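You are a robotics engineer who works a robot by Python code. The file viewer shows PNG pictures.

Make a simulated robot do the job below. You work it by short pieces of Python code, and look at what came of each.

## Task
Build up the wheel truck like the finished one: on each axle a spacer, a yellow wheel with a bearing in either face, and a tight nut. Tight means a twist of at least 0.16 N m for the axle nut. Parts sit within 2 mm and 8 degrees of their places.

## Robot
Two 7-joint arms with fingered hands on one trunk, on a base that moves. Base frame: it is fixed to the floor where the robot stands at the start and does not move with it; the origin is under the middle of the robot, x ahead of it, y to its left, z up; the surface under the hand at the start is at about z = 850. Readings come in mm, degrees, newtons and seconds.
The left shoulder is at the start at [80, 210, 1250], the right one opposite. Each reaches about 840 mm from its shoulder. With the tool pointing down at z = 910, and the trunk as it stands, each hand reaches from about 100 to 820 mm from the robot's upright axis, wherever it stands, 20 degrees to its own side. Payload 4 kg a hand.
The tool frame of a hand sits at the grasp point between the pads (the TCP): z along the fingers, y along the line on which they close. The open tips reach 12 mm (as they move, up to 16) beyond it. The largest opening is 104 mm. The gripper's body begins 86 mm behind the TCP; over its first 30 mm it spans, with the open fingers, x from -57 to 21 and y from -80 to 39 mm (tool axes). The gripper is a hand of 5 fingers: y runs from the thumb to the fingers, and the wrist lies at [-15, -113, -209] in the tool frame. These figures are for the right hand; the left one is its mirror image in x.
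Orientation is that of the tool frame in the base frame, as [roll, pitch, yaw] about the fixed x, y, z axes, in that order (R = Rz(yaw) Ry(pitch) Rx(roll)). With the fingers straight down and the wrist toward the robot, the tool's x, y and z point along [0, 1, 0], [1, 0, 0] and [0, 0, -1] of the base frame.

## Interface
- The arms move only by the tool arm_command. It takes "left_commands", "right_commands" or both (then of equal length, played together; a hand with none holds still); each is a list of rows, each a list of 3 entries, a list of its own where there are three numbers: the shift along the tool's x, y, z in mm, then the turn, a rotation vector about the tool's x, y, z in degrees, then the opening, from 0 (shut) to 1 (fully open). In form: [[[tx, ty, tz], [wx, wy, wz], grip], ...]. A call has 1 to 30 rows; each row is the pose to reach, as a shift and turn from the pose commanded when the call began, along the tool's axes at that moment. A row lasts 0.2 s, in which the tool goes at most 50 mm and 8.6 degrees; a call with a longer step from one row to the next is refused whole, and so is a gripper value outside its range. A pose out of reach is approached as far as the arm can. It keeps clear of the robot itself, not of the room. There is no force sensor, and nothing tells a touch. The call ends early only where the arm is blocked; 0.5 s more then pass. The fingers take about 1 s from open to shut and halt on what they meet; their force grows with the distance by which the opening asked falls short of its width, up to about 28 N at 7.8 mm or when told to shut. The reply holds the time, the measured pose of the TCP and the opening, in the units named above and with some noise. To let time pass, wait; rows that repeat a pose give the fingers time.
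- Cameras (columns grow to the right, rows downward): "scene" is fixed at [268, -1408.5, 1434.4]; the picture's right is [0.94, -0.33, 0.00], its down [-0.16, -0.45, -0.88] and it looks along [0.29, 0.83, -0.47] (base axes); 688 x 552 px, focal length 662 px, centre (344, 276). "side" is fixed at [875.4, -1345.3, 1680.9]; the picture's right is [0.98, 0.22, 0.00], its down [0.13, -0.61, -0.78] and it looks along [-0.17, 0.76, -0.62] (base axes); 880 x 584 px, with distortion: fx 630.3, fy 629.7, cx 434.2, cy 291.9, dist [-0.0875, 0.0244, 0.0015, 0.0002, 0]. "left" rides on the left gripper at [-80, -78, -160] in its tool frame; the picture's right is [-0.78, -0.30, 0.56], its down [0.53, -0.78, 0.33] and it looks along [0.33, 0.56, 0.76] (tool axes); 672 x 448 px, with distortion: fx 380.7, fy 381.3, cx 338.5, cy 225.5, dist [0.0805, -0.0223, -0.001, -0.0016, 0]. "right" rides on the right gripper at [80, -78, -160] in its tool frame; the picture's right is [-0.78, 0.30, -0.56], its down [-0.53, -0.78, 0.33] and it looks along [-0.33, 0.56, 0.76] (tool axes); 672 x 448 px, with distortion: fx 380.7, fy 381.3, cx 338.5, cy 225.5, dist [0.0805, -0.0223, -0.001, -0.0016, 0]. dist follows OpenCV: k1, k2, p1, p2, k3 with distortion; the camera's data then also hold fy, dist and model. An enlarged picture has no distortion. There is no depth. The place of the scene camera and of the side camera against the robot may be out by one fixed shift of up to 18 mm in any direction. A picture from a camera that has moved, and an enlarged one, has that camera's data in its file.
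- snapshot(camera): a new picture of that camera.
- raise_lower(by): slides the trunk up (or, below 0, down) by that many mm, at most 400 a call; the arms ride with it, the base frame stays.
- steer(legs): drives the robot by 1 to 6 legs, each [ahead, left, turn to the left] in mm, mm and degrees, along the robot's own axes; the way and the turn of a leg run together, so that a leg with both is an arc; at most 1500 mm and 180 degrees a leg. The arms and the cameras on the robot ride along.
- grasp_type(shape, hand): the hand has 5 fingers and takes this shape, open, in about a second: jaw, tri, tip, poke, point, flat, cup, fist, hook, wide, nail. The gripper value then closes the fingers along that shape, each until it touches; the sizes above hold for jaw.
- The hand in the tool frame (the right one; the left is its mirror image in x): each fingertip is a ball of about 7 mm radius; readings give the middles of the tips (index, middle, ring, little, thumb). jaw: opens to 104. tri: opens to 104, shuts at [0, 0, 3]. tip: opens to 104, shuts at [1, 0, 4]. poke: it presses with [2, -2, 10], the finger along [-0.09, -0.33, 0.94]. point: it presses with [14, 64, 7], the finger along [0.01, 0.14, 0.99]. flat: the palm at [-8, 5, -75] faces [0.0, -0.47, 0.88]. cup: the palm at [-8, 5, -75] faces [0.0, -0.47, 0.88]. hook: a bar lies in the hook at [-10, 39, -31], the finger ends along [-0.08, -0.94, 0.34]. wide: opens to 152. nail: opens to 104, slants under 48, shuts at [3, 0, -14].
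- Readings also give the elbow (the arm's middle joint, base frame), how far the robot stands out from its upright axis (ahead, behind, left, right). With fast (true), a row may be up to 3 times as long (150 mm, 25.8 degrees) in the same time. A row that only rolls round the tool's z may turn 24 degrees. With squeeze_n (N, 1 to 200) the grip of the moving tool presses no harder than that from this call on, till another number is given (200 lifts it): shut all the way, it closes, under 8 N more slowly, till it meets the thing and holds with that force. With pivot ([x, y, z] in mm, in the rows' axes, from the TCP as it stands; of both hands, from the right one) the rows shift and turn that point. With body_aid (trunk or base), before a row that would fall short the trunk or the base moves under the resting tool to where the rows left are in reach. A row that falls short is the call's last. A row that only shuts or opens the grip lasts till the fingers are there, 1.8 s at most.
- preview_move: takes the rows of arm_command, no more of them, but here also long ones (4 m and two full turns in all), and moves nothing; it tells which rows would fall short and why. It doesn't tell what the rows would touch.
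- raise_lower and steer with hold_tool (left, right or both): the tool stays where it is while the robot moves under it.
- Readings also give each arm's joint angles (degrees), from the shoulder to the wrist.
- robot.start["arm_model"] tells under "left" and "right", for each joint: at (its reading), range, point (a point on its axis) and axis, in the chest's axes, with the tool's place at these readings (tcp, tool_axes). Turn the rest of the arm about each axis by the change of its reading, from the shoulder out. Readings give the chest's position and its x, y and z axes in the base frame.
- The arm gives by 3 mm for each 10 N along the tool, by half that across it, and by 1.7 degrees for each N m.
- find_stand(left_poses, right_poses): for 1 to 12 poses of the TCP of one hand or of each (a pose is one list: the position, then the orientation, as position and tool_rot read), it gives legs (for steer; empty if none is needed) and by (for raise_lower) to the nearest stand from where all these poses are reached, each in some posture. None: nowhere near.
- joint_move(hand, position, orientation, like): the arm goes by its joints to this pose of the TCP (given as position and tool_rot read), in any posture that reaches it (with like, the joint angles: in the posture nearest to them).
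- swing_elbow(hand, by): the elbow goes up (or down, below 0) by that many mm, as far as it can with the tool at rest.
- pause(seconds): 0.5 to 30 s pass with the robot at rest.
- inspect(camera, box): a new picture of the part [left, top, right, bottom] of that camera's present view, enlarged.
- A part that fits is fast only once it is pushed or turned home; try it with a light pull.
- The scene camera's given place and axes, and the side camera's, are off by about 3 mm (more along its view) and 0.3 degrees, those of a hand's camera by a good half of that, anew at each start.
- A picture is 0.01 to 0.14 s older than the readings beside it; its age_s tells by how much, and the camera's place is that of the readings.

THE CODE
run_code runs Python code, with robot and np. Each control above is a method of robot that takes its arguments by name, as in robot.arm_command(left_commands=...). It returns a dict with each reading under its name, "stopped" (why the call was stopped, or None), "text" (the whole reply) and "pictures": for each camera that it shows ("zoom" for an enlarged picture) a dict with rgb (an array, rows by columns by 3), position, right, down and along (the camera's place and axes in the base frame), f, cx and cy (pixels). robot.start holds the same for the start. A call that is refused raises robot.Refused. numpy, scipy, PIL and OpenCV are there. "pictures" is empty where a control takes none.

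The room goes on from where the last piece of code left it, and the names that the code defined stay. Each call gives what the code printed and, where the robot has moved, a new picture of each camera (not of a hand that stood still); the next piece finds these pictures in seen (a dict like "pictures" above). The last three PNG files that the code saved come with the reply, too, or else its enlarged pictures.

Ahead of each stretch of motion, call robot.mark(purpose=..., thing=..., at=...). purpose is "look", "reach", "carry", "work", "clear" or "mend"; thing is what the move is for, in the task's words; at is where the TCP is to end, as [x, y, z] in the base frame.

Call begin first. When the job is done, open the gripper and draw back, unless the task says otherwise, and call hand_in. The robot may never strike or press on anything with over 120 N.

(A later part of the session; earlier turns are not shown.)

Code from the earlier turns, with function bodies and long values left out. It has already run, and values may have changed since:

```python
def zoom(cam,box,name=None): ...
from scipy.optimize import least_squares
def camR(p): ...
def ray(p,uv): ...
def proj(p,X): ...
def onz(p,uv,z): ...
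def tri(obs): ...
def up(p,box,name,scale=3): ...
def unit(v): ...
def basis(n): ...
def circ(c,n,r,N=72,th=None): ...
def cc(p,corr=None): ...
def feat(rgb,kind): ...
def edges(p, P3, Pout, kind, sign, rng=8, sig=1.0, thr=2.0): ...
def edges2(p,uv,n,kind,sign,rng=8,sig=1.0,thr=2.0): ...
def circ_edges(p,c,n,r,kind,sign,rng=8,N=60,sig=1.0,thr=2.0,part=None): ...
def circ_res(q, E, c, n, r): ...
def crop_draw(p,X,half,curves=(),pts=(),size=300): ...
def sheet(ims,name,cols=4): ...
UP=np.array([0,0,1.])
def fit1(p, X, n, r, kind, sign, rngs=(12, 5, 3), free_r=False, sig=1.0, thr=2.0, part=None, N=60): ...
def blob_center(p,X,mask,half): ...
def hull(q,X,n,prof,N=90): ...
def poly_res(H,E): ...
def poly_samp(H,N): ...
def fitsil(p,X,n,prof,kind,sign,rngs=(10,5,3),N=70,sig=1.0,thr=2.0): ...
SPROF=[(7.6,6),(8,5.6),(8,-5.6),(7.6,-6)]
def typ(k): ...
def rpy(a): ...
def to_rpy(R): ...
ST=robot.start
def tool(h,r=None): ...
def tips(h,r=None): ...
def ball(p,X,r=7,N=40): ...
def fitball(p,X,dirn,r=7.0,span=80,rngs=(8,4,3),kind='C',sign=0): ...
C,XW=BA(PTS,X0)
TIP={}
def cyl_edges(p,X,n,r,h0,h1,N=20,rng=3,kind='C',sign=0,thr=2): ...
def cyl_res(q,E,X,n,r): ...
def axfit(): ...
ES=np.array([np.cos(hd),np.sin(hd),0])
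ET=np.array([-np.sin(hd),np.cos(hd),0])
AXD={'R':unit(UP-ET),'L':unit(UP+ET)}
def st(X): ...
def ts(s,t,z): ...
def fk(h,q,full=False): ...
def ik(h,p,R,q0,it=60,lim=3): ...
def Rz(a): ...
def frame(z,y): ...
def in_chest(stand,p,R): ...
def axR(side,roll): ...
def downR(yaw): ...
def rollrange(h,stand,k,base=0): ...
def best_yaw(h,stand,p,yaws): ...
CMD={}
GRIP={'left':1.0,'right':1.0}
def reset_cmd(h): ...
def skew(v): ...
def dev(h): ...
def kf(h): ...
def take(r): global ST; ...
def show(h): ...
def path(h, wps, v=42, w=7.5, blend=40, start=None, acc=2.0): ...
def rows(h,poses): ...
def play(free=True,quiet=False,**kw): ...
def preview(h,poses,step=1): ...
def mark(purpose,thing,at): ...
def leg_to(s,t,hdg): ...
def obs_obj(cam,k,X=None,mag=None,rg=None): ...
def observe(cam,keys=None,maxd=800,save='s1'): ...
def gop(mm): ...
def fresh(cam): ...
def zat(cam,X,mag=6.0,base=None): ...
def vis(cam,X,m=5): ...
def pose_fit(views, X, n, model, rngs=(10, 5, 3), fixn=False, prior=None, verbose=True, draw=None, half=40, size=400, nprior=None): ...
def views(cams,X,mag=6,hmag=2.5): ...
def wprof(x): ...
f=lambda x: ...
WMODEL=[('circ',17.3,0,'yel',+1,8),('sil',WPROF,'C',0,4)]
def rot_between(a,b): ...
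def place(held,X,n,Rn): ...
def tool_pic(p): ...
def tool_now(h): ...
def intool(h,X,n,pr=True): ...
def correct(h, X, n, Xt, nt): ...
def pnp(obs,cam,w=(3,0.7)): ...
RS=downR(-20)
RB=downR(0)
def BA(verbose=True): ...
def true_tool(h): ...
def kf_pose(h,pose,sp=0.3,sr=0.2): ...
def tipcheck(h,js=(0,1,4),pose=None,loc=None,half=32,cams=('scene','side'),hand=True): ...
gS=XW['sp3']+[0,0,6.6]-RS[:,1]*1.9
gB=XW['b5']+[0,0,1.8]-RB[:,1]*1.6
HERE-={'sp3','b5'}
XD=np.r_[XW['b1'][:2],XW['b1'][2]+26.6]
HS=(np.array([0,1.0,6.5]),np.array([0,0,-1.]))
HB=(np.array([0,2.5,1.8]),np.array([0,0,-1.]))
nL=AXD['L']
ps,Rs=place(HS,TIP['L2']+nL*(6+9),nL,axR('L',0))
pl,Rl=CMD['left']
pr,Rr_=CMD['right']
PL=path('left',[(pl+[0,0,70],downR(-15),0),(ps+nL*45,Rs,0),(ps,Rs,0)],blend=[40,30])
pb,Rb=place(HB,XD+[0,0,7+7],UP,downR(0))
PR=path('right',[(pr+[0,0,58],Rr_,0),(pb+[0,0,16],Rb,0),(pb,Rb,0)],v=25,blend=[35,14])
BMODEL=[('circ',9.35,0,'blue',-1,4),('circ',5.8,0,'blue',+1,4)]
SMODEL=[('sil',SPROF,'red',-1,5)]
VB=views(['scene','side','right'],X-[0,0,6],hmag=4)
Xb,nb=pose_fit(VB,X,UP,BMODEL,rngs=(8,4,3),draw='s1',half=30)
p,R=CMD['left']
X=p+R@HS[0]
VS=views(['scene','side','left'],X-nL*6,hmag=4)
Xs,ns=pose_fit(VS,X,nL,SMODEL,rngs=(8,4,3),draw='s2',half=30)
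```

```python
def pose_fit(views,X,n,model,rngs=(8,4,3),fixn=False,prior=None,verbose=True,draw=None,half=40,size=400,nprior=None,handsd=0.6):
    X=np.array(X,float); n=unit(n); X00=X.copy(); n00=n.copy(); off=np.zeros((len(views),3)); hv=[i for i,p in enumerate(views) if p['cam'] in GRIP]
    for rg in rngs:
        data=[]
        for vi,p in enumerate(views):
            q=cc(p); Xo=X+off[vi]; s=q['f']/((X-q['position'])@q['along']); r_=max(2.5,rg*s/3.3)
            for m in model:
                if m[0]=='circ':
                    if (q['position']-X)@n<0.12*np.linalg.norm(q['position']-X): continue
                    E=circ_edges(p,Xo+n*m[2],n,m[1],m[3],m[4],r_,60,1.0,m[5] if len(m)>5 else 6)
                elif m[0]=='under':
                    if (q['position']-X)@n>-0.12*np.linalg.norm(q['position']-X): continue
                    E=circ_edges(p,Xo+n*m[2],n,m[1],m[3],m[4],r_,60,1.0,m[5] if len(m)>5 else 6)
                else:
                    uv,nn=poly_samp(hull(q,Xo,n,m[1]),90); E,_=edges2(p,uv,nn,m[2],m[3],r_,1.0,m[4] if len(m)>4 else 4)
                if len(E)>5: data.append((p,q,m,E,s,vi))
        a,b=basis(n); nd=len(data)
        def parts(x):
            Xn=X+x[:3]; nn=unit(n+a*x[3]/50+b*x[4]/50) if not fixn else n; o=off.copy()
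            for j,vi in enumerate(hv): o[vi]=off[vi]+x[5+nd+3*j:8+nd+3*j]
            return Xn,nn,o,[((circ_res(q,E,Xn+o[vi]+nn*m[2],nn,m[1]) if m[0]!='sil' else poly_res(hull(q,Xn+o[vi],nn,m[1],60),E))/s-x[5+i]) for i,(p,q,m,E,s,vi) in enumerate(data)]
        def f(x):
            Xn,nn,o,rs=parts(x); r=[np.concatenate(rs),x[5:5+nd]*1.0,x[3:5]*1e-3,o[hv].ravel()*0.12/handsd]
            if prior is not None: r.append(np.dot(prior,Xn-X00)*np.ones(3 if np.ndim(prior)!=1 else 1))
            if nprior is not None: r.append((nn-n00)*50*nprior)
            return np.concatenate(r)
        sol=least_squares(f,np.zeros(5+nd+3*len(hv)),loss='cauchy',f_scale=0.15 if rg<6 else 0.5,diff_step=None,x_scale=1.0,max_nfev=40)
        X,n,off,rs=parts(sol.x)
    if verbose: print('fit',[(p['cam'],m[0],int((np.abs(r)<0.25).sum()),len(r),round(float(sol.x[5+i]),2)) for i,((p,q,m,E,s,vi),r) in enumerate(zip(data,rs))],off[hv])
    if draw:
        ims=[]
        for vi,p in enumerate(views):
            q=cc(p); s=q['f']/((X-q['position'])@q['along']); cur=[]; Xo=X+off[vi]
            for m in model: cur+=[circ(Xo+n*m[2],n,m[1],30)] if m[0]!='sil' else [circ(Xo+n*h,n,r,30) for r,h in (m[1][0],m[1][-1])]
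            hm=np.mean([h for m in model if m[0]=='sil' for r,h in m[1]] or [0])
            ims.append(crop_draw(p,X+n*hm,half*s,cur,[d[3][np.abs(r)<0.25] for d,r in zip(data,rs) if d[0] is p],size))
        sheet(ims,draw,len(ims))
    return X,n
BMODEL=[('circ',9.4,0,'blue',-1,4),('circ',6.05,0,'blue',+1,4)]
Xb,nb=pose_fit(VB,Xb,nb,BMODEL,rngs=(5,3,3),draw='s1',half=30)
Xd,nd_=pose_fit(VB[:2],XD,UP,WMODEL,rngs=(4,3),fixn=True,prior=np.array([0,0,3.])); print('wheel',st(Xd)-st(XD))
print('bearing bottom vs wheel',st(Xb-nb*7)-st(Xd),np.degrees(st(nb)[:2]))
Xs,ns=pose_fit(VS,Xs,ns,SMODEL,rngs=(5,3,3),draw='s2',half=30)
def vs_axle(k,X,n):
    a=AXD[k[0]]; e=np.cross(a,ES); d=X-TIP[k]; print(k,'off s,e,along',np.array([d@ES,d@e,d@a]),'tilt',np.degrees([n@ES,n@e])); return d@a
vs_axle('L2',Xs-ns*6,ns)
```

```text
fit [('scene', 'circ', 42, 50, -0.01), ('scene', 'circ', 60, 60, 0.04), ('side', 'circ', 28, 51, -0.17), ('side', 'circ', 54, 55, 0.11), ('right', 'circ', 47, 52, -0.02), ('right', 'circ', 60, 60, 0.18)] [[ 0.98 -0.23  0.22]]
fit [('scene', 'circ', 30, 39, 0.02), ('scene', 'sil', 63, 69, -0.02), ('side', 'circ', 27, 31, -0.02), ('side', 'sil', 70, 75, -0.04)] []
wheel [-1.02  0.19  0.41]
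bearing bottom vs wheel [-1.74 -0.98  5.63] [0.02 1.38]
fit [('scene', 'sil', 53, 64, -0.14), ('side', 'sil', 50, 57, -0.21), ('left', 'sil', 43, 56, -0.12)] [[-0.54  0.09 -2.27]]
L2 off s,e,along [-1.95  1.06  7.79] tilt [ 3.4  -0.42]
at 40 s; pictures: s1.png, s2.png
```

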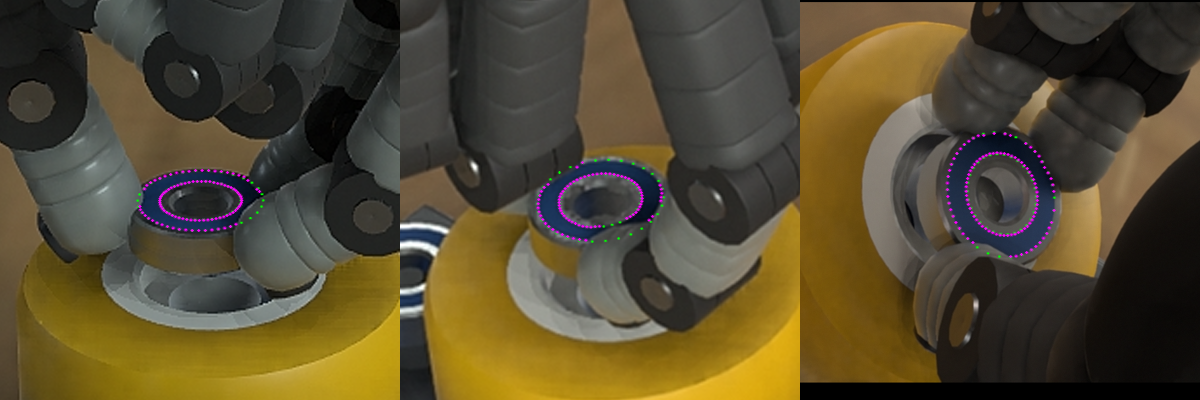

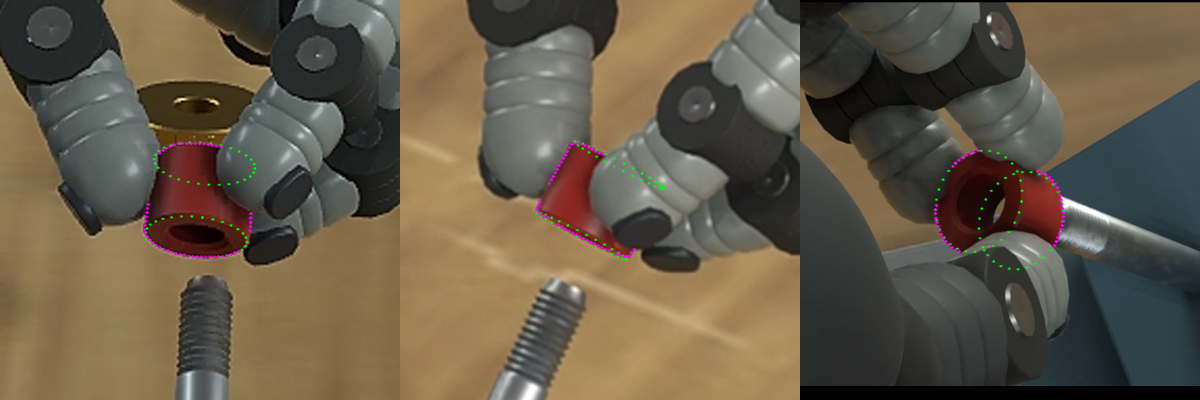

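```python
p1,R1=correct('left',Xs-ns*6,ns,TIP['L2']+nL*3,nL)
PL=path('left',[(p1,R1,0),(p1-nL*12,R1,0)],v=5,blend=2); PL+=path('left',[(p1-nL*49,R1,0)],v=12,start=PL[-1],acc=1)
p2,R2=correct('right',Xb-nb*7,nb,Xd+[0,0,2.0],UP)
PR=path('right',[(p2+[0,0,2],R2,0),(p2,R2,0)],v=2,blend=1)
mark('carry','spacer onto its axle, bearing into the wheel',p1-nL*49)
play(left=PL,right=PR,free=False)
VB=views(['scene','side','right'],Xd,hmag=4)
Xb,nb=pose_fit(VB,Xd+[0,0,9],UP,BMODEL,draw='s1',half=30)
Xd,nd_=pose_fit(VB[:2],Xd,UP,WMODEL,rngs=(4,3),fixn=True,prior=np.array([0,0,3.])); print('wheel',st(Xd)-st(XD))
print('bearing bottom vs wheel',st(Xb-nb*7)-st(Xd),np.degrees(st(nb)[:2]))
sheet(tipcheck('left',js=(),half=45),'s2',3)
```

```text
left t=42.4 st=[817.54 -23.59 950.2 ] dev_tool=[ 0.22 -0.18 -0.99] rot=[ 0.17 -0.14  0.24] open=9.2 q=[-21.  18.  26.  94.  33. -68.  11.] chestz=1252.2
right t=42.4 st=[ 692.5  -274.58  911.2 ] dev_tool=[-0.89  0.69 -1.68] rot=[-0.28 -0.25  0.27] open=13.3 q=[ 88.  14. -94. 120.   8. -82.  12.] chestz=1252.2
fit [('scene', 'circ', 38, 52, -0.03), ('scene', 'circ', 60, 60, 0.06), ('side', 'circ', 25, 46, -0.11), ('side', 'circ', 60, 60, 0.11), ('right', 'circ', 43, 49, -0.03), ('right', 'circ', 60, 60, 0.2)] [[-0.67  0.05 -0.14]]
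fit [('scene', 'circ', 24, 25, 0.04), ('scene', 'sil', 67, 80, -0.06), ('side', 'circ', 22, 27, -0.08), ('side', 'sil', 68, 72, -0.06)] []
wheel [-0.88  0.07  0.42]
bearing bottom vs wheel [ 1.03 -0.29  2.76] [ 1.77 -1.78]
at 42 s; pictures: scene, left, side, s1.png, s2.png
```

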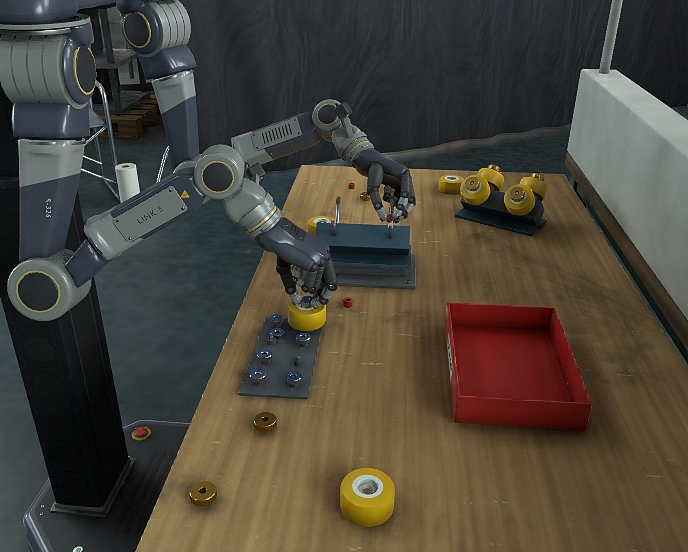

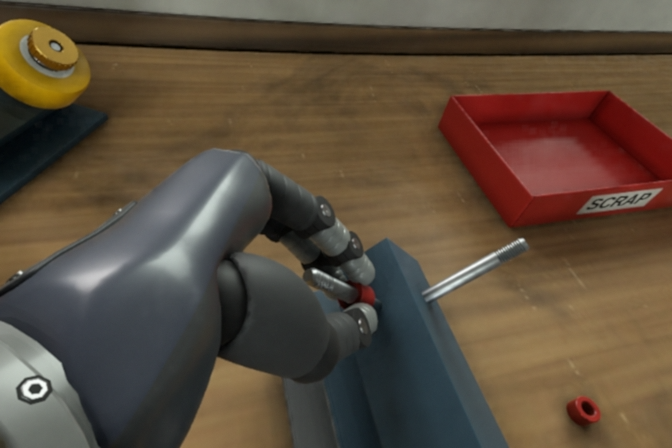

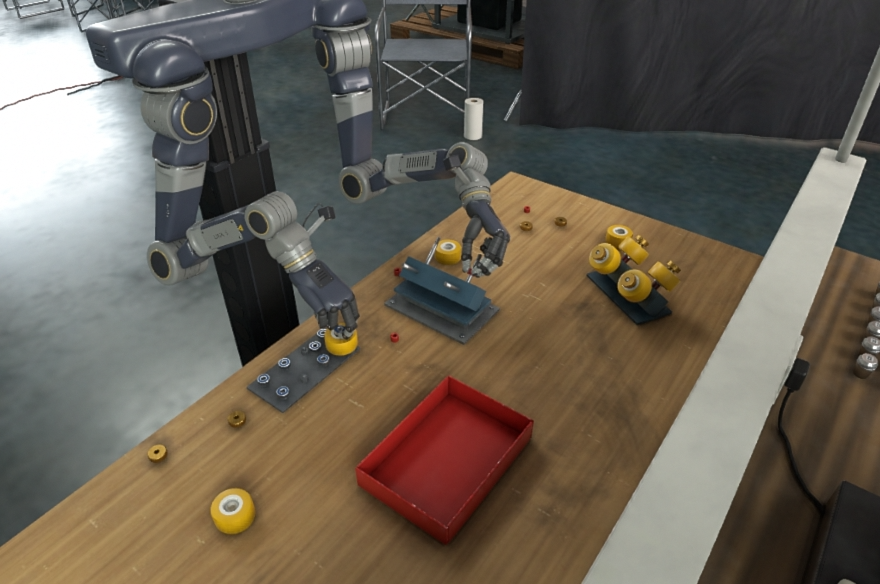

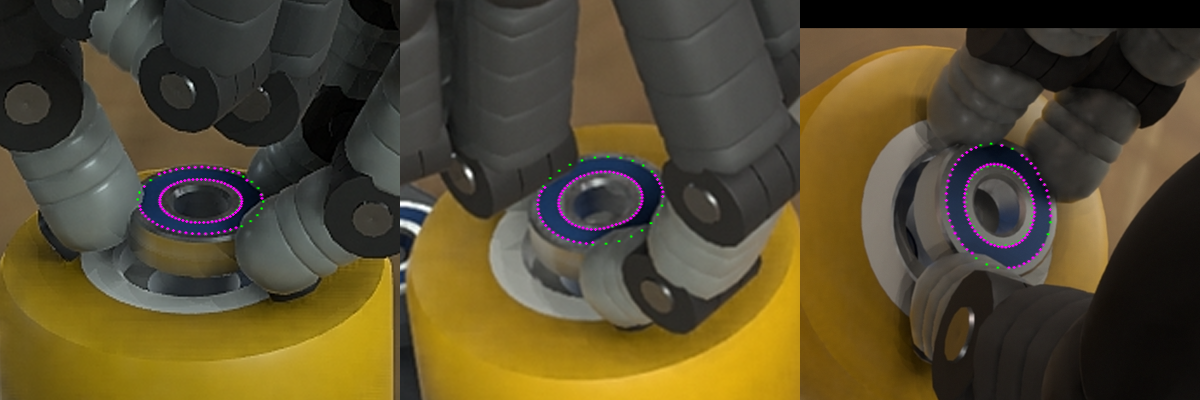

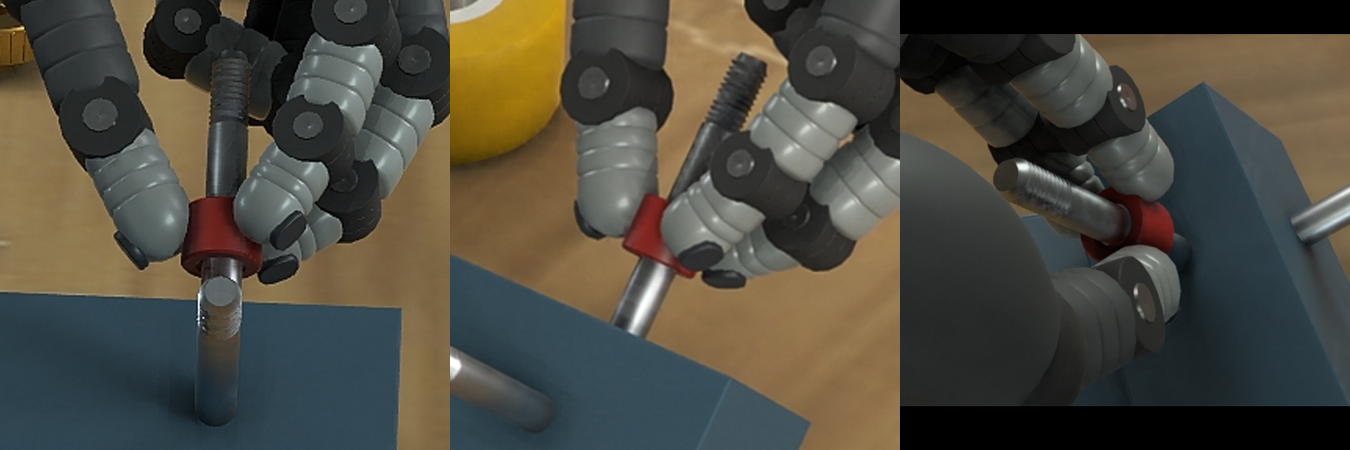

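```python
pl,Rl=CMD['left']; pr,Rr_=CMD['right']
pl2=pl-nL*12.5; pr2=pr+ts(-1.0,0.3,0.3)
mark('carry','spacer onto its axle, bearing into the wheel',pl2)
play(left=[(pl-nL*6,Rl,0),(pl2,Rl,0),(pl2,Rl,0),(pl2,Rl,0.26)],right=[(pr2,Rr_,0),(pr2,Rr_,0),(pr2,Rr_,0),(pr2,Rr_,0.28)],free=False)
VB=views(['scene','side','right'],Xd,hmag=4)
sheet(tipcheck('right',js=(),half=30)+tipcheck('left',js=(),half=45),'s2',3)
```

```text
left t=44.4 st=[817.05 -34.44 942.6 ] dev_tool=[-2.08 -0.69 -0.44] rot=[ 0.17 -0.24  0.23] open=27.0 q=[-22.  17.  25.  93.  32. -66.  12.] chestz=1252.2
right t=44.4 st=[ 692.4  -274.84  911.2 ] dev_tool=[-1.46  1.59 -1.39] rot=[-0.28 -0.25  0.27] open=28.9 q=[ 88.  14. -94. 120.   8. -82.  12.] chestz=1252.2
at 44 s; pictures: scene, right, left, side, s2.png
```

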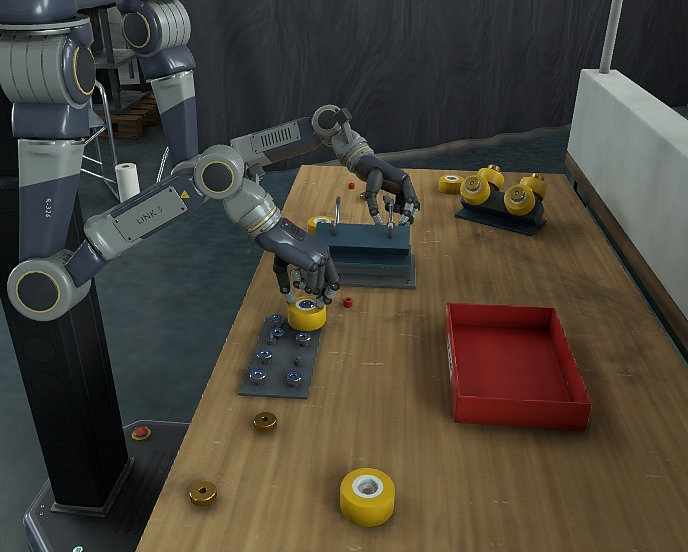

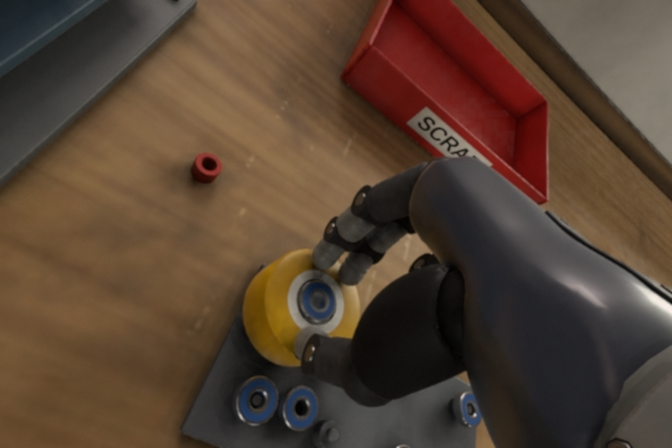

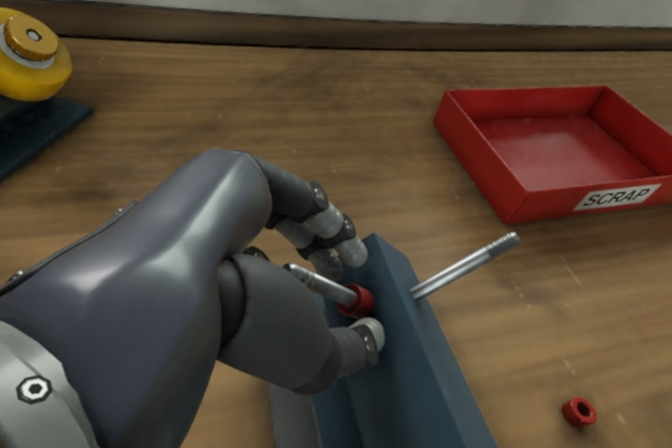

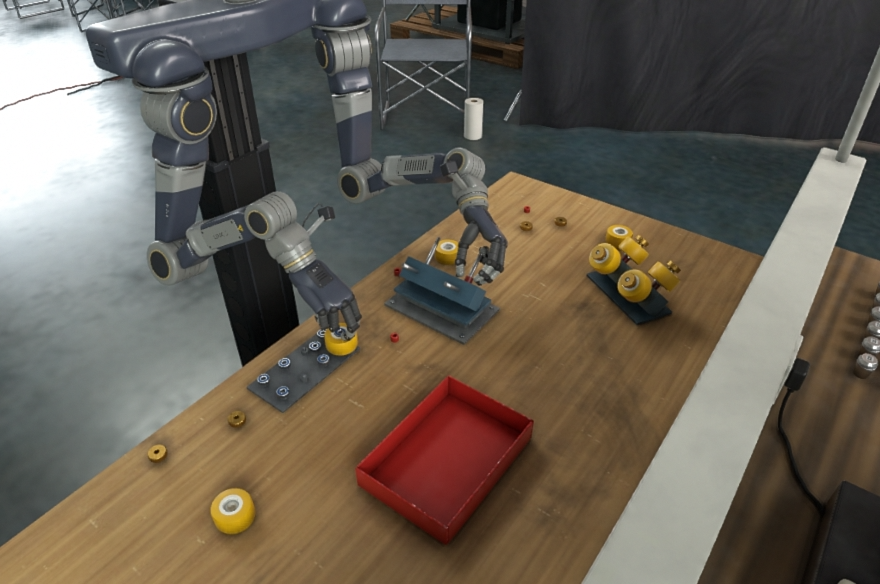

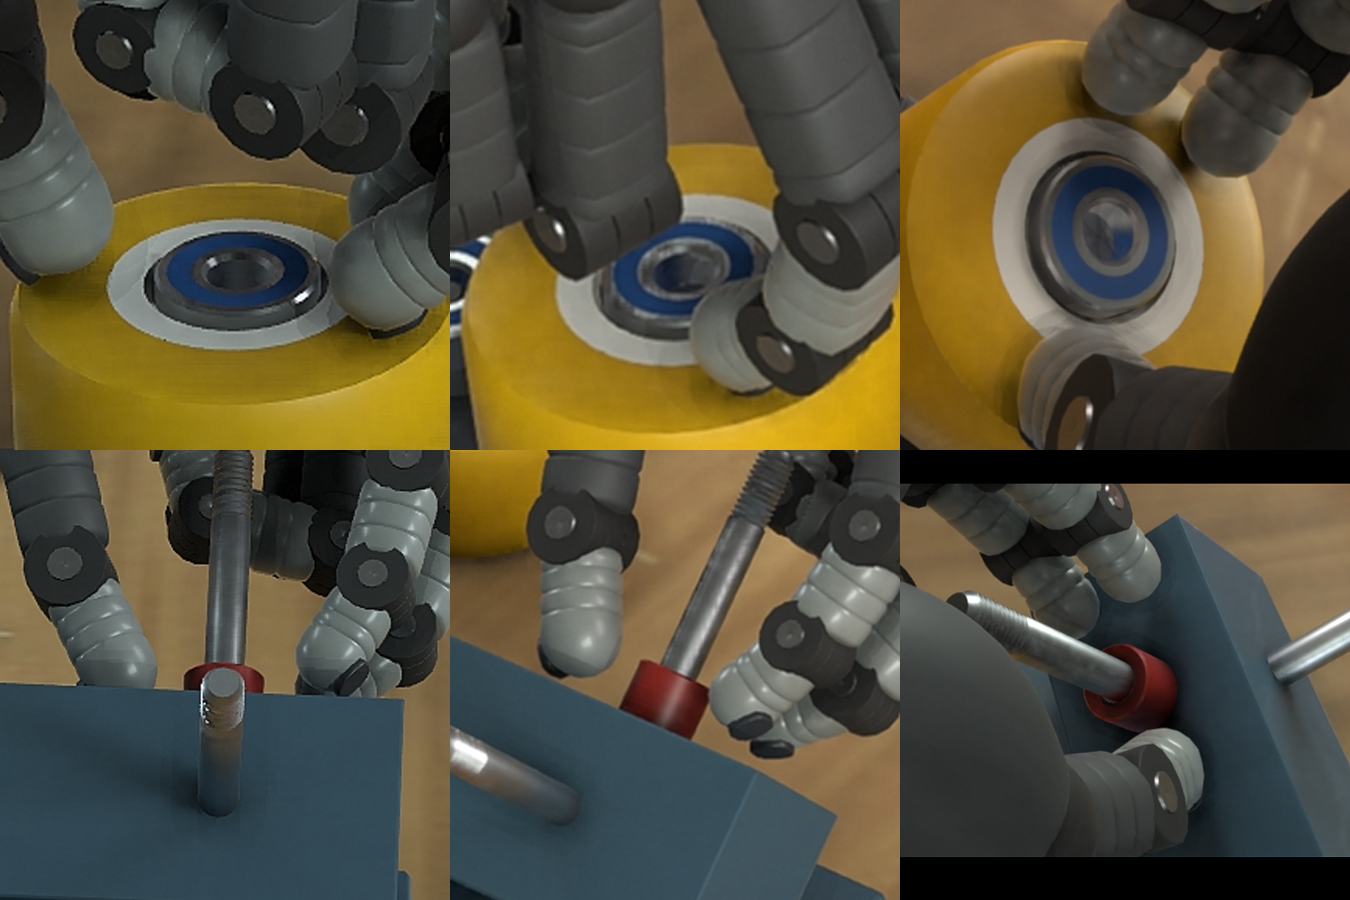

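```python
Xb,nb=pose_fit(VB,Xd+[0,0,2],UP,BMODEL,rngs=(5,3)); Xd,nd_=pose_fit(VB[:2],Xd,UP,WMODEL,rngs=(4,3),fixn=True,prior=np.array([0,0,3.])); print('bearing top vs wheel',st(Xb)-st(Xd),np.degrees(st(nb)[:2]))
pl,Rl=CMD['left']; pr,Rr_=CMD['right']
RS=downR(15); gS=XW['sp4']+[0,0,6.6]-RS[:,1]*1.0
PL=path('left',[(pl+nL*105,Rl,0.30),(gS+[0,0,100]-ET*20,RS,0.30),(gS+[0,0,25],RS,0.28)],blend=[35,60])
# bearing was held at tool (-1.6,1.0); the press point is 1.5 mm ahead of the TCP
ph=pr+[0,0,7]+Rr_@[-1.4,-0.5,0]
PR=[(pr+[0,0,5],Rr_,0.24),(ph,Rr_,0.12),(ph,Rr_,0.0),(ph,Rr_,0.0)]
PR+=path('right',[(ph-[0,0,5+8.5],Rr_,0)],v=3,start=PR[-1])
mark('work','press the bearing home; left hand to the next spacer',PR[-1][0])
print(len(PL),len(PR))
play(left=PL,right=PR,free=False,squeeze_n=200); kf('left'); print(ST['right_fingertips'])
sheet(tipcheck('right',js=(),half=30)+tipcheck('left',half=45),'s2',3)
```

```text
fit [('scene', 'circ', 60, 60, -0.07), ('scene', 'circ', 60, 60, 0.07), ('side', 'circ', 39, 44, -0.11), ('side', 'circ', 53, 53, 0.13), ('right', 'circ', 60, 60, -0.02), ('right', 'circ', 60, 60, 0.17)] [[-0.57  0.07 -0.07]]
fit [('scene', 'circ', 49, 49, -0.1), ('scene', 'sil', 73, 75, -0.12), ('side', 'circ', 27, 27, -0.1), ('side', 'sil', 69, 73, -0.07)] []
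bearing top vs wheel [ 0.24 -0.08  2.04] [-0.1  -0.18]
14 11
left t=48.4 st=[714.49 373.93 886.4 ] dev_tool=[-0.16 -0.75  0.74] rot=[ 0.3  -0.3  -0.02] open=29.4 q=[ 19.  18.  29.  97.  11. -82. -32.] chestz=1250.0
right t=48.4 st=[ 689.36 -274.67  909.5 ] dev_tool=[ 0.21 -0.87 -6.21] rot=[-0.78 -0.06  0.27] open=0.2 q=[ 92.  14. -97. 120.   9. -80.  12.] chestz=1250.0
[[7.7, -0.4, 3.9], [-9.1, -1.2, 2.1], [-25.0, -4.6, -62.4], [-36.4, -6.1, -69.0], [0.1, -5.6, 2.0]]
at 49 s; pictures: scene, right, left, side, s2.png
```

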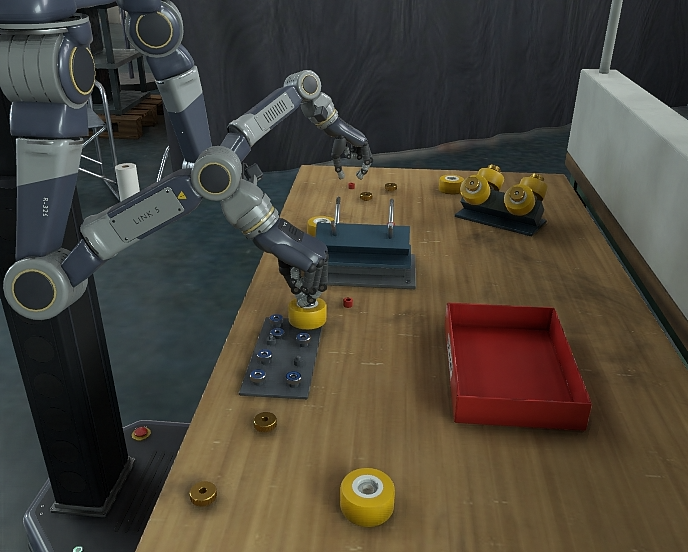

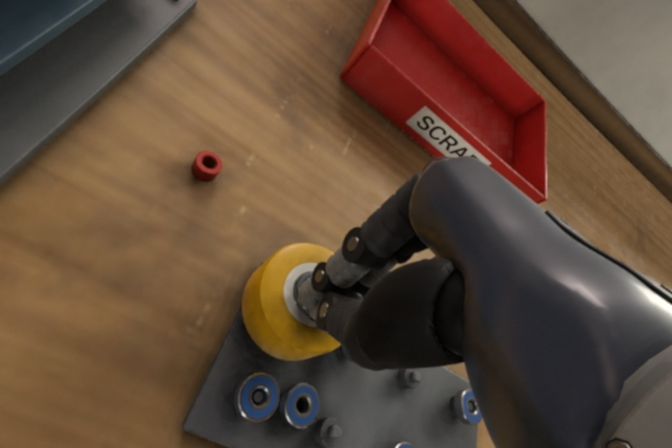

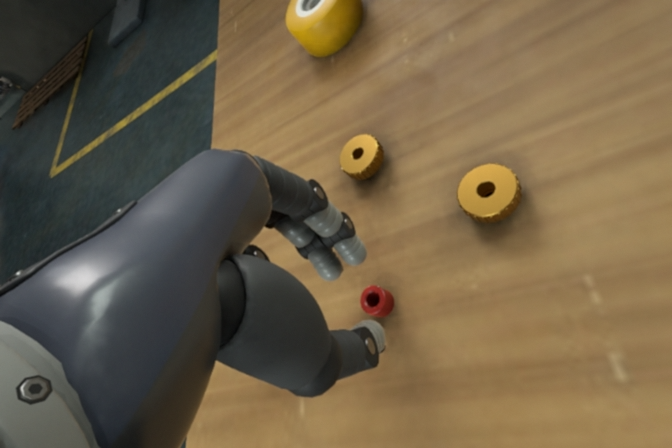

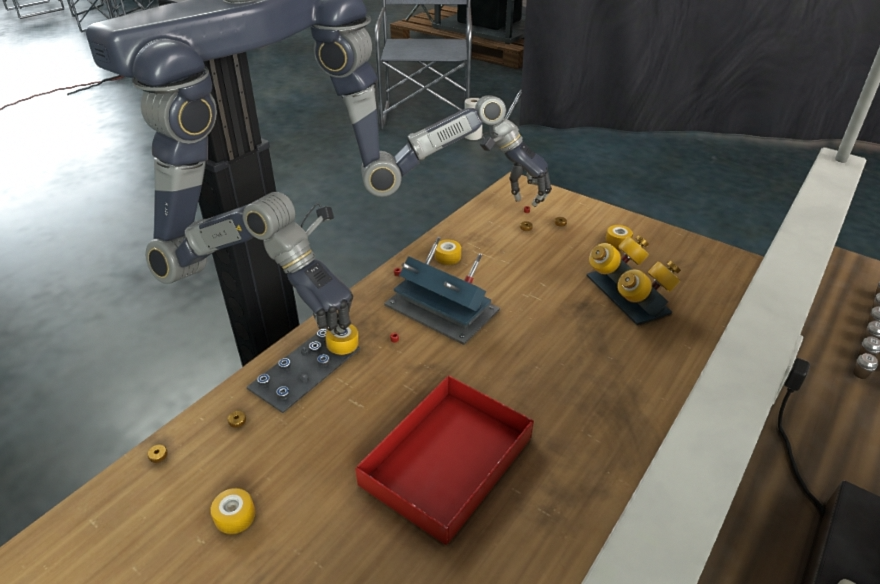

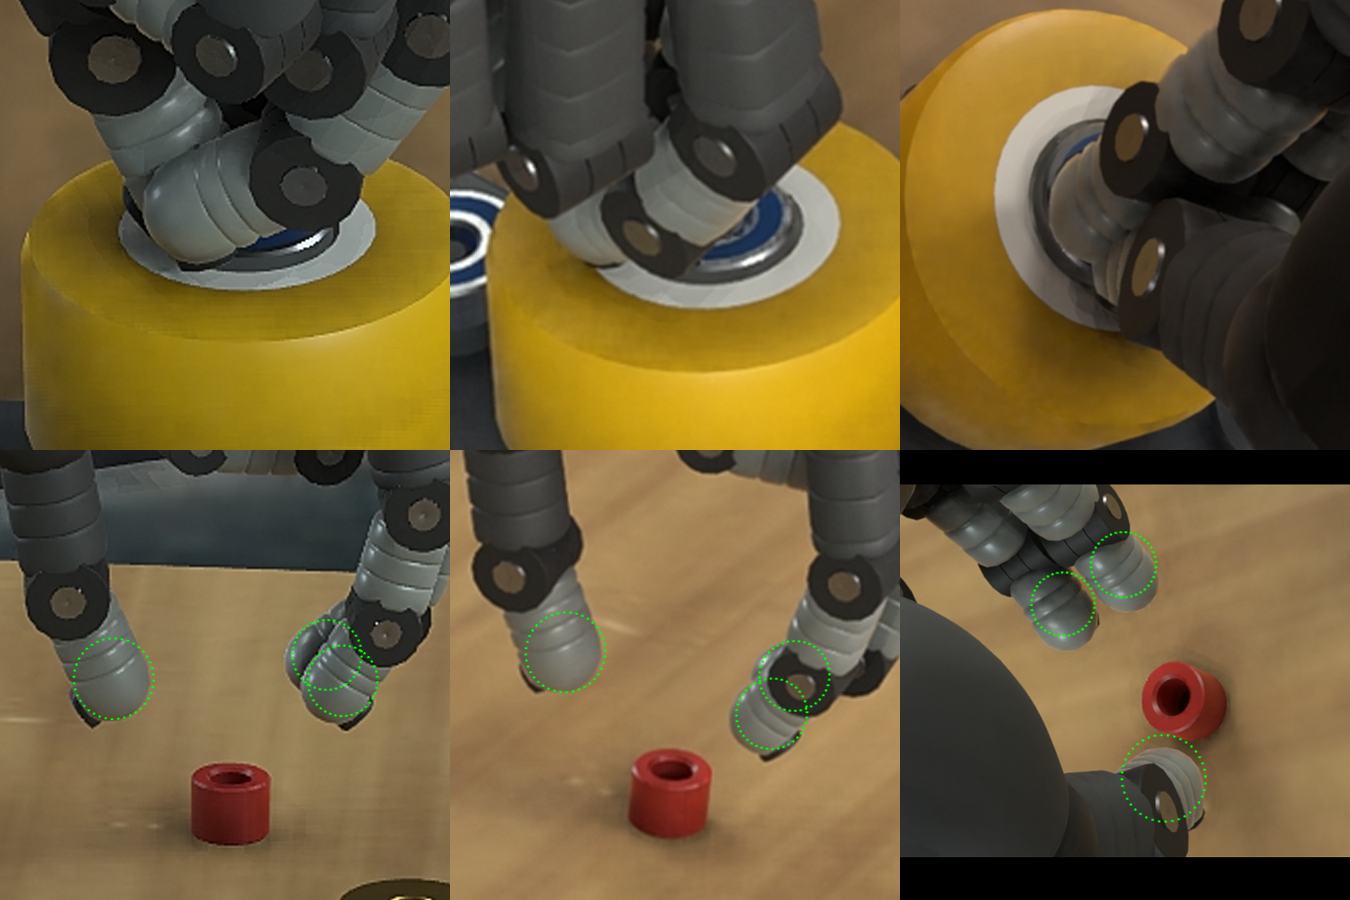

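```python
VB=views(['scene','side'],Xd,hmag=4)
Xd2,nd2=pose_fit(VB,Xd,UP,WMODEL,rngs=(8,4,3),draw='s1'); print('wheel',st(Xd2)-st(XD),np.degrees(st(nd2)[:2]))
def tip_offset(h,js=(4,0),cams=('scene','side'),draw='s2'):
    # true TCP minus commanded, from fingertip outlines in the fixed cameras
    p,R=CMD[h]; T=p+np.array(ST[h+'_fingertips'])@R.T; ims=[];A=np.zeros((3,3));b=np.zeros(3)
    for cam in cams:
        z=zat(cam,p,6); s=z['f']/((p-z['position'])@z['along'])
        for j in js:
            inward=R[:,1]*(1 if j==4 else -1); r=7.9 if j==4 else 6.9
            F=fitball(z,T[j],R[:,2]+inward*1.0,r,span=55,rngs=(7,4,3)); w=unit(T[j]-z['position']); Mx=np.eye(3)-np.outer(w,w)
            ok=F['rms']<0.3 and abs(F['r']-r)<0.7 and len(F['E'])>30
            print(cam,j,st(F['X']-T[j]),round(F['r'],2),round(F['rms'],2),ok)
            if ok: A+=Mx; b+=Mx@(F['X']-T[j])
            ims.append(crop_draw(z,T[j],14*s,[ball(z,F['X'],F['r'])],[F['E']],200))
    sheet(ims,draw,len(ims)); return np.linalg.solve(A+0.15*np.eye(3),b)
print(st(tip_offset('left')))
```

```text
fit [('scene', 'circ', 37, 41, -0.06), ('scene', 'sil', 73, 81, -0.06), ('side', 'circ', 35, 36, -0.06), ('side', 'sil', 67, 74, -0.05)] []
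wheel [-0.01  3.27  0.58] [0.08 4.2 ]
scene 4 [-0.79 -0.2  -0.38] 7.88 0.08 True
scene 0 [ 0.58 -0.07 -0.28] 8.93 0.39 False
side 4 [-0.53 -0.42 -0.21] 7.71 0.13 True
side 0 [ 0.31 -0.15 -0.47] 8.26 0.43 False
[-0.67 -0.17 -0.35]
at 49 s; pictures: s1.png, s2.png
```

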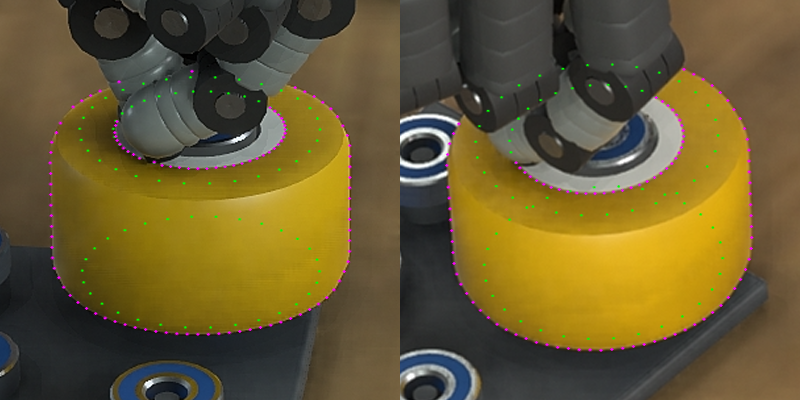

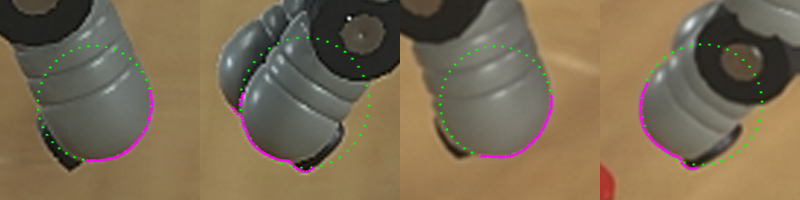

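```python
d=ts(-0.6,-0.15,-0.35); CMD['left']=(CMD['left'][0]+d,CMD['left'][1])
pr,Rr_=CMD['right']; RT=downR(0); TH=np.array([0,-30.7,2.8])
pt=Xd+[0,0,2+6.2+5]-RT@TH
PR=[(pr+[0,0,6],Rr_,0),(pr+[0,0,13],Rr_,0)]
PR+=path('right',[(pt,RT,0.45)],v=10,start=PR[-1],acc=1)
PL=path('left',[(gS,RS,0.25)],v=12)
mark('reach','spacer (left hand); right thumb over the bearing',pt)
play(left=PL,right=PR)
play(left=[(*CMD['left'],0.0)],squeeze_n=8,free=False); print(ST['left_fingertips'],ST['right_fingertips'])
VB=views(['scene','side'],Xd,hmag=4)
Xd,nd2=pose_fit(VB,Xd,UP,WMODEL,rngs=(8,4,3)); print('wheel',st(Xd)-st(XD),np.degrees(st(nd2)[:2]))
print(st(tip_offset('right',js=(4,))))
sheet(tipcheck('right',js=(4,),half=50)+tipcheck('left',js=(),half=30),'s1',3)
```

```text
left t=51.3 st=[715.99 376.69 863.8 ] dev_tool=[ 2.11  1.4  -1.68] rot=[ 0.3  -0.3  -0.02] open=27.2 q=[ 19.  16.  29.  94.  12. -78. -33.] chestz=1251.5
right t=51.3 st=[ 721.73 -275.68  912.2 ] dev_tool=[-1.58 -1.15  1.38] rot=[ 0.   -0.1   0.08] open=46.1 q=[ 67.  21. -78. 114.  11. -82.  18.] chestz=1251.5
left t=53.0 st=[716.08 376.73 863.8 ] dev_tool=[ 1.58  0.98 -1.03] rot=[ 0.26 -0.37 -0.08] open=9.5 q=[ 19.  16.  29.  94.  12. -78. -33.] chestz=1251.5
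[[-9.2, 10.3, 4.0], [8.9, 8.8, 3.0], [24.9, -6.9, -61.0], [35.9, -7.2, -66.8], [0.1, -11.8, 3.0]] [[9.3, 29.4, 4.0], [-8.1, 31.0, 4.2], [-24.9, -6.9, -55.0], [-36.0, -7.6, -62.2], [0.3, -32.6, 3.1]]
fit [('scene', 'circ', 51, 51, -0.06), ('scene', 'sil', 84, 85, -0.06), ('side', 'circ', 23, 23, 0.02), ('side', 'sil', 62, 67, -0.06)] []
wheel [0.12 0.99 0.24] [-0.07  0.44]
scene 4 [ 0.84 -0.21 -0.58] 7.72 0.09 True
side 4 [ 1.17 -2.44 -2.86] 7.47 0.7 False
[ 0.73 -0.19 -0.5 ]
at 53 s; pictures: scene, right, left, side, s2.png, s1.png
```

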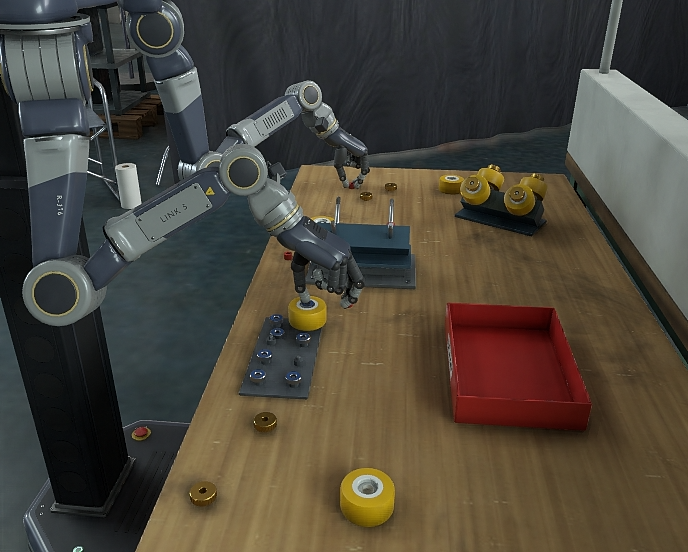

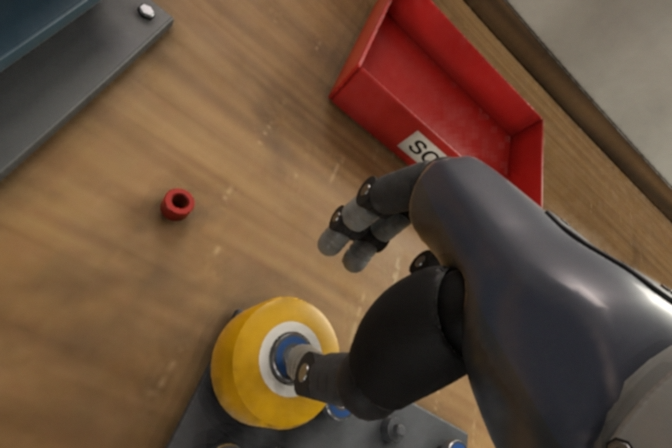

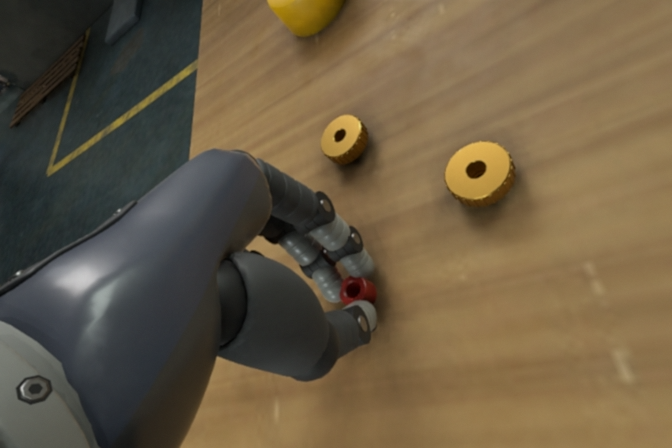

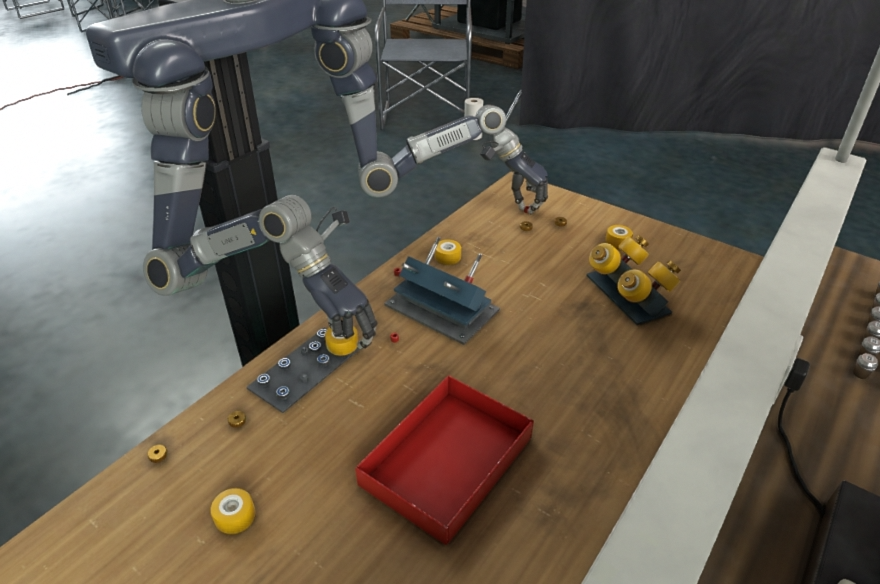

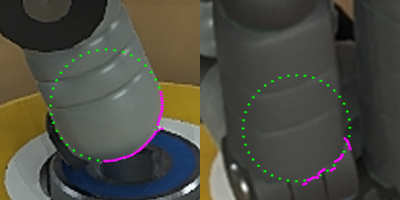

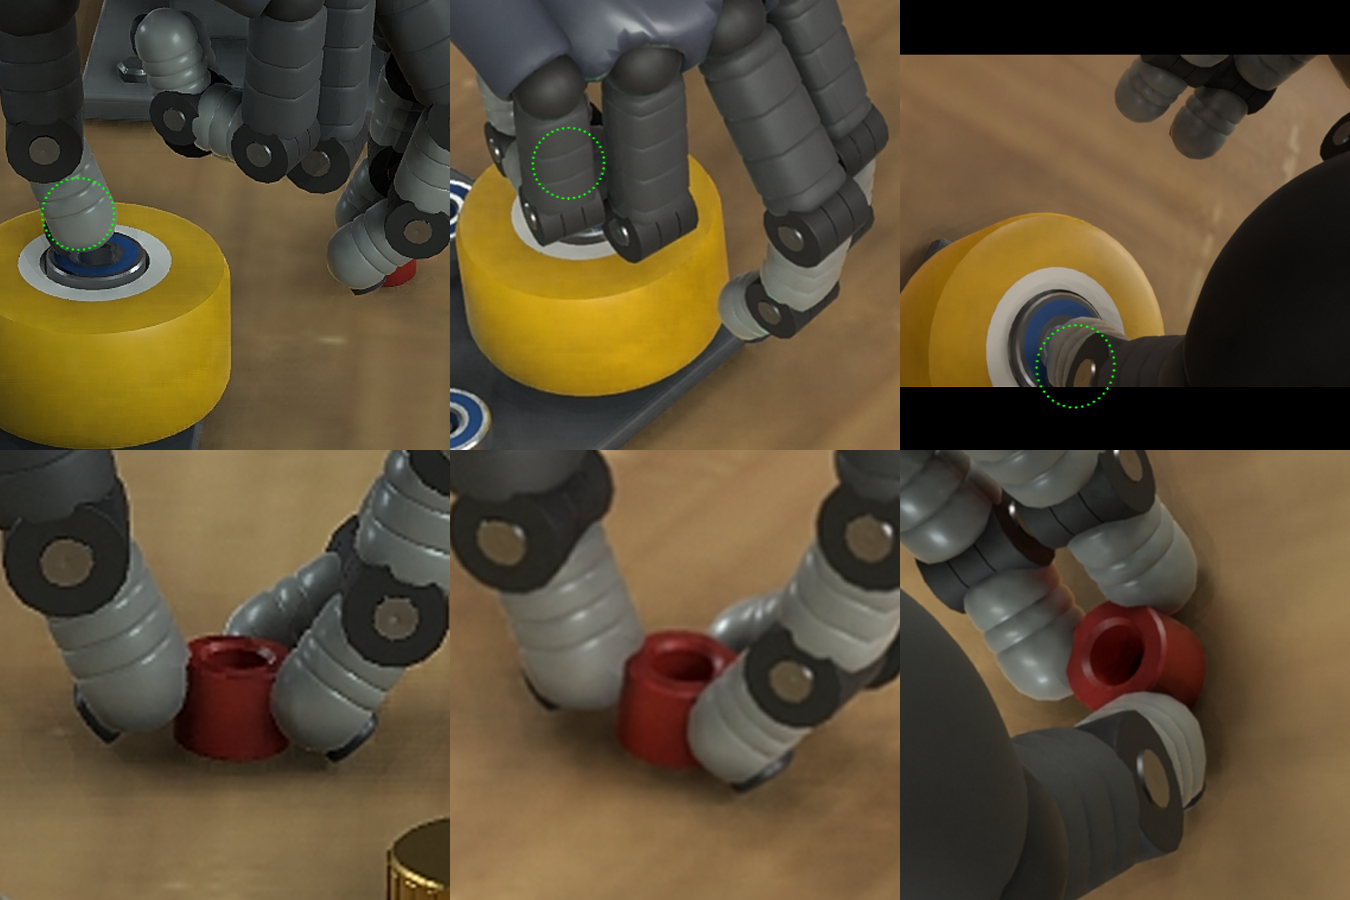

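```python
HERE.discard('sp4')
pr,Rr_=CMD['right']; th=pr+Rr_@np.array(ST['right_fingertips'][4])+ts(0.75,-0.2,-0.55); print('thumb vs bearing',st(th)-st(Xd)-[0,0,2])
pc=pr+(Xd+[0,0,2+6.2]-th)
PR=path('right',[(pc+[0,0,2],Rr_,0.45),(pc-[0,0,12],Rr_,0.45)],v=3,blend=1)
HS=(np.array([-0.3,0.3,5.8]),unit([0,0.04,-1.]))
pl,Rl=CMD['left']; ps,Rs=place(HS,TIP['L1']+nL*(6+8),nL,axR('L',0))
PL=path('left',[(pl+[0,0,90]-ET*20,downR(10),0),(ps+nL*55,Rs,0),(ps,Rs,0)],blend=[60,40])
mark('work','press the bearing home; spacer to its axle',PR[-1][0])
play(left=PL,right=PR,free=False); kf('left'); print(ST['right_fingertips'])
VB=views(['scene','side'],Xd,hmag=4)
Xd2,nd2=pose_fit(VB,Xd,UP,WMODEL,rngs=(8,4,3)); print('wheel',st(Xd2)-st(XD),np.degrees(st(nd2)[:2]))
sheet(tipcheck('right',js=(),half=50),'s1',3)
p,R=CMD['left']; X=p+R@HS[0]; VS=views(['scene','side','left'],X-nL*6,hmag=4)
Xs,ns=pose_fit(VS,X,R@HS[1],SMODEL,rngs=(10,5,3),draw='s2',half=30,handsd=1.2); vs_axle('L1',Xs-ns*6,ns)
```

```text
thumb vs bearing [-2.54 -1.21 10.  ]
left t=56.7 st=[716.33  13.45 986.5 ] dev_tool=[-0.26 -0.65 -0.35] rot=[ 0.22 -0.    0.13] open=8.5 q=[-17.   4.  25. 117.  39. -79.  16.] chestz=1251.7
right t=56.7 st=[ 723.6  -273.75  911.5 ] dev_tool=[ -0.41  -1.64 -14.14] rot=[0.58 0.05 0.08] open=47.1 q=[ 66.  22. -77. 113.  12. -82.  19.] chestz=1251.7
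[[9.3, 29.4, 4.0], [-8.1, 31.0, 4.2], [-24.9, -6.9, -55.0], [-36.0, -7.6, -62.2], [0.2, -30.5, 2.5]]
fit [('scene', 'circ', 51, 51, -0.06), ('scene', 'sil', 85, 87, -0.07), ('side', 'circ', 24, 24, 0.0), ('side', 'sil', 66, 74, -0.05)] []
wheel [-0.21  1.3   0.17] [-0.74  0.92]
fit [('scene', 'sil', 56, 70, -0.18), ('side', 'sil', 35, 58, -0.18), ('left', 'sil', 52, 61, -0.12)] [[ 0.04 -0.82 -0.24]]
L1 off s,e,along [-0.86 -1.78  7.48] tilt [ 1.32 -1.77]
at 57 s; pictures: scene, left, side, s1.png, s2.png
```

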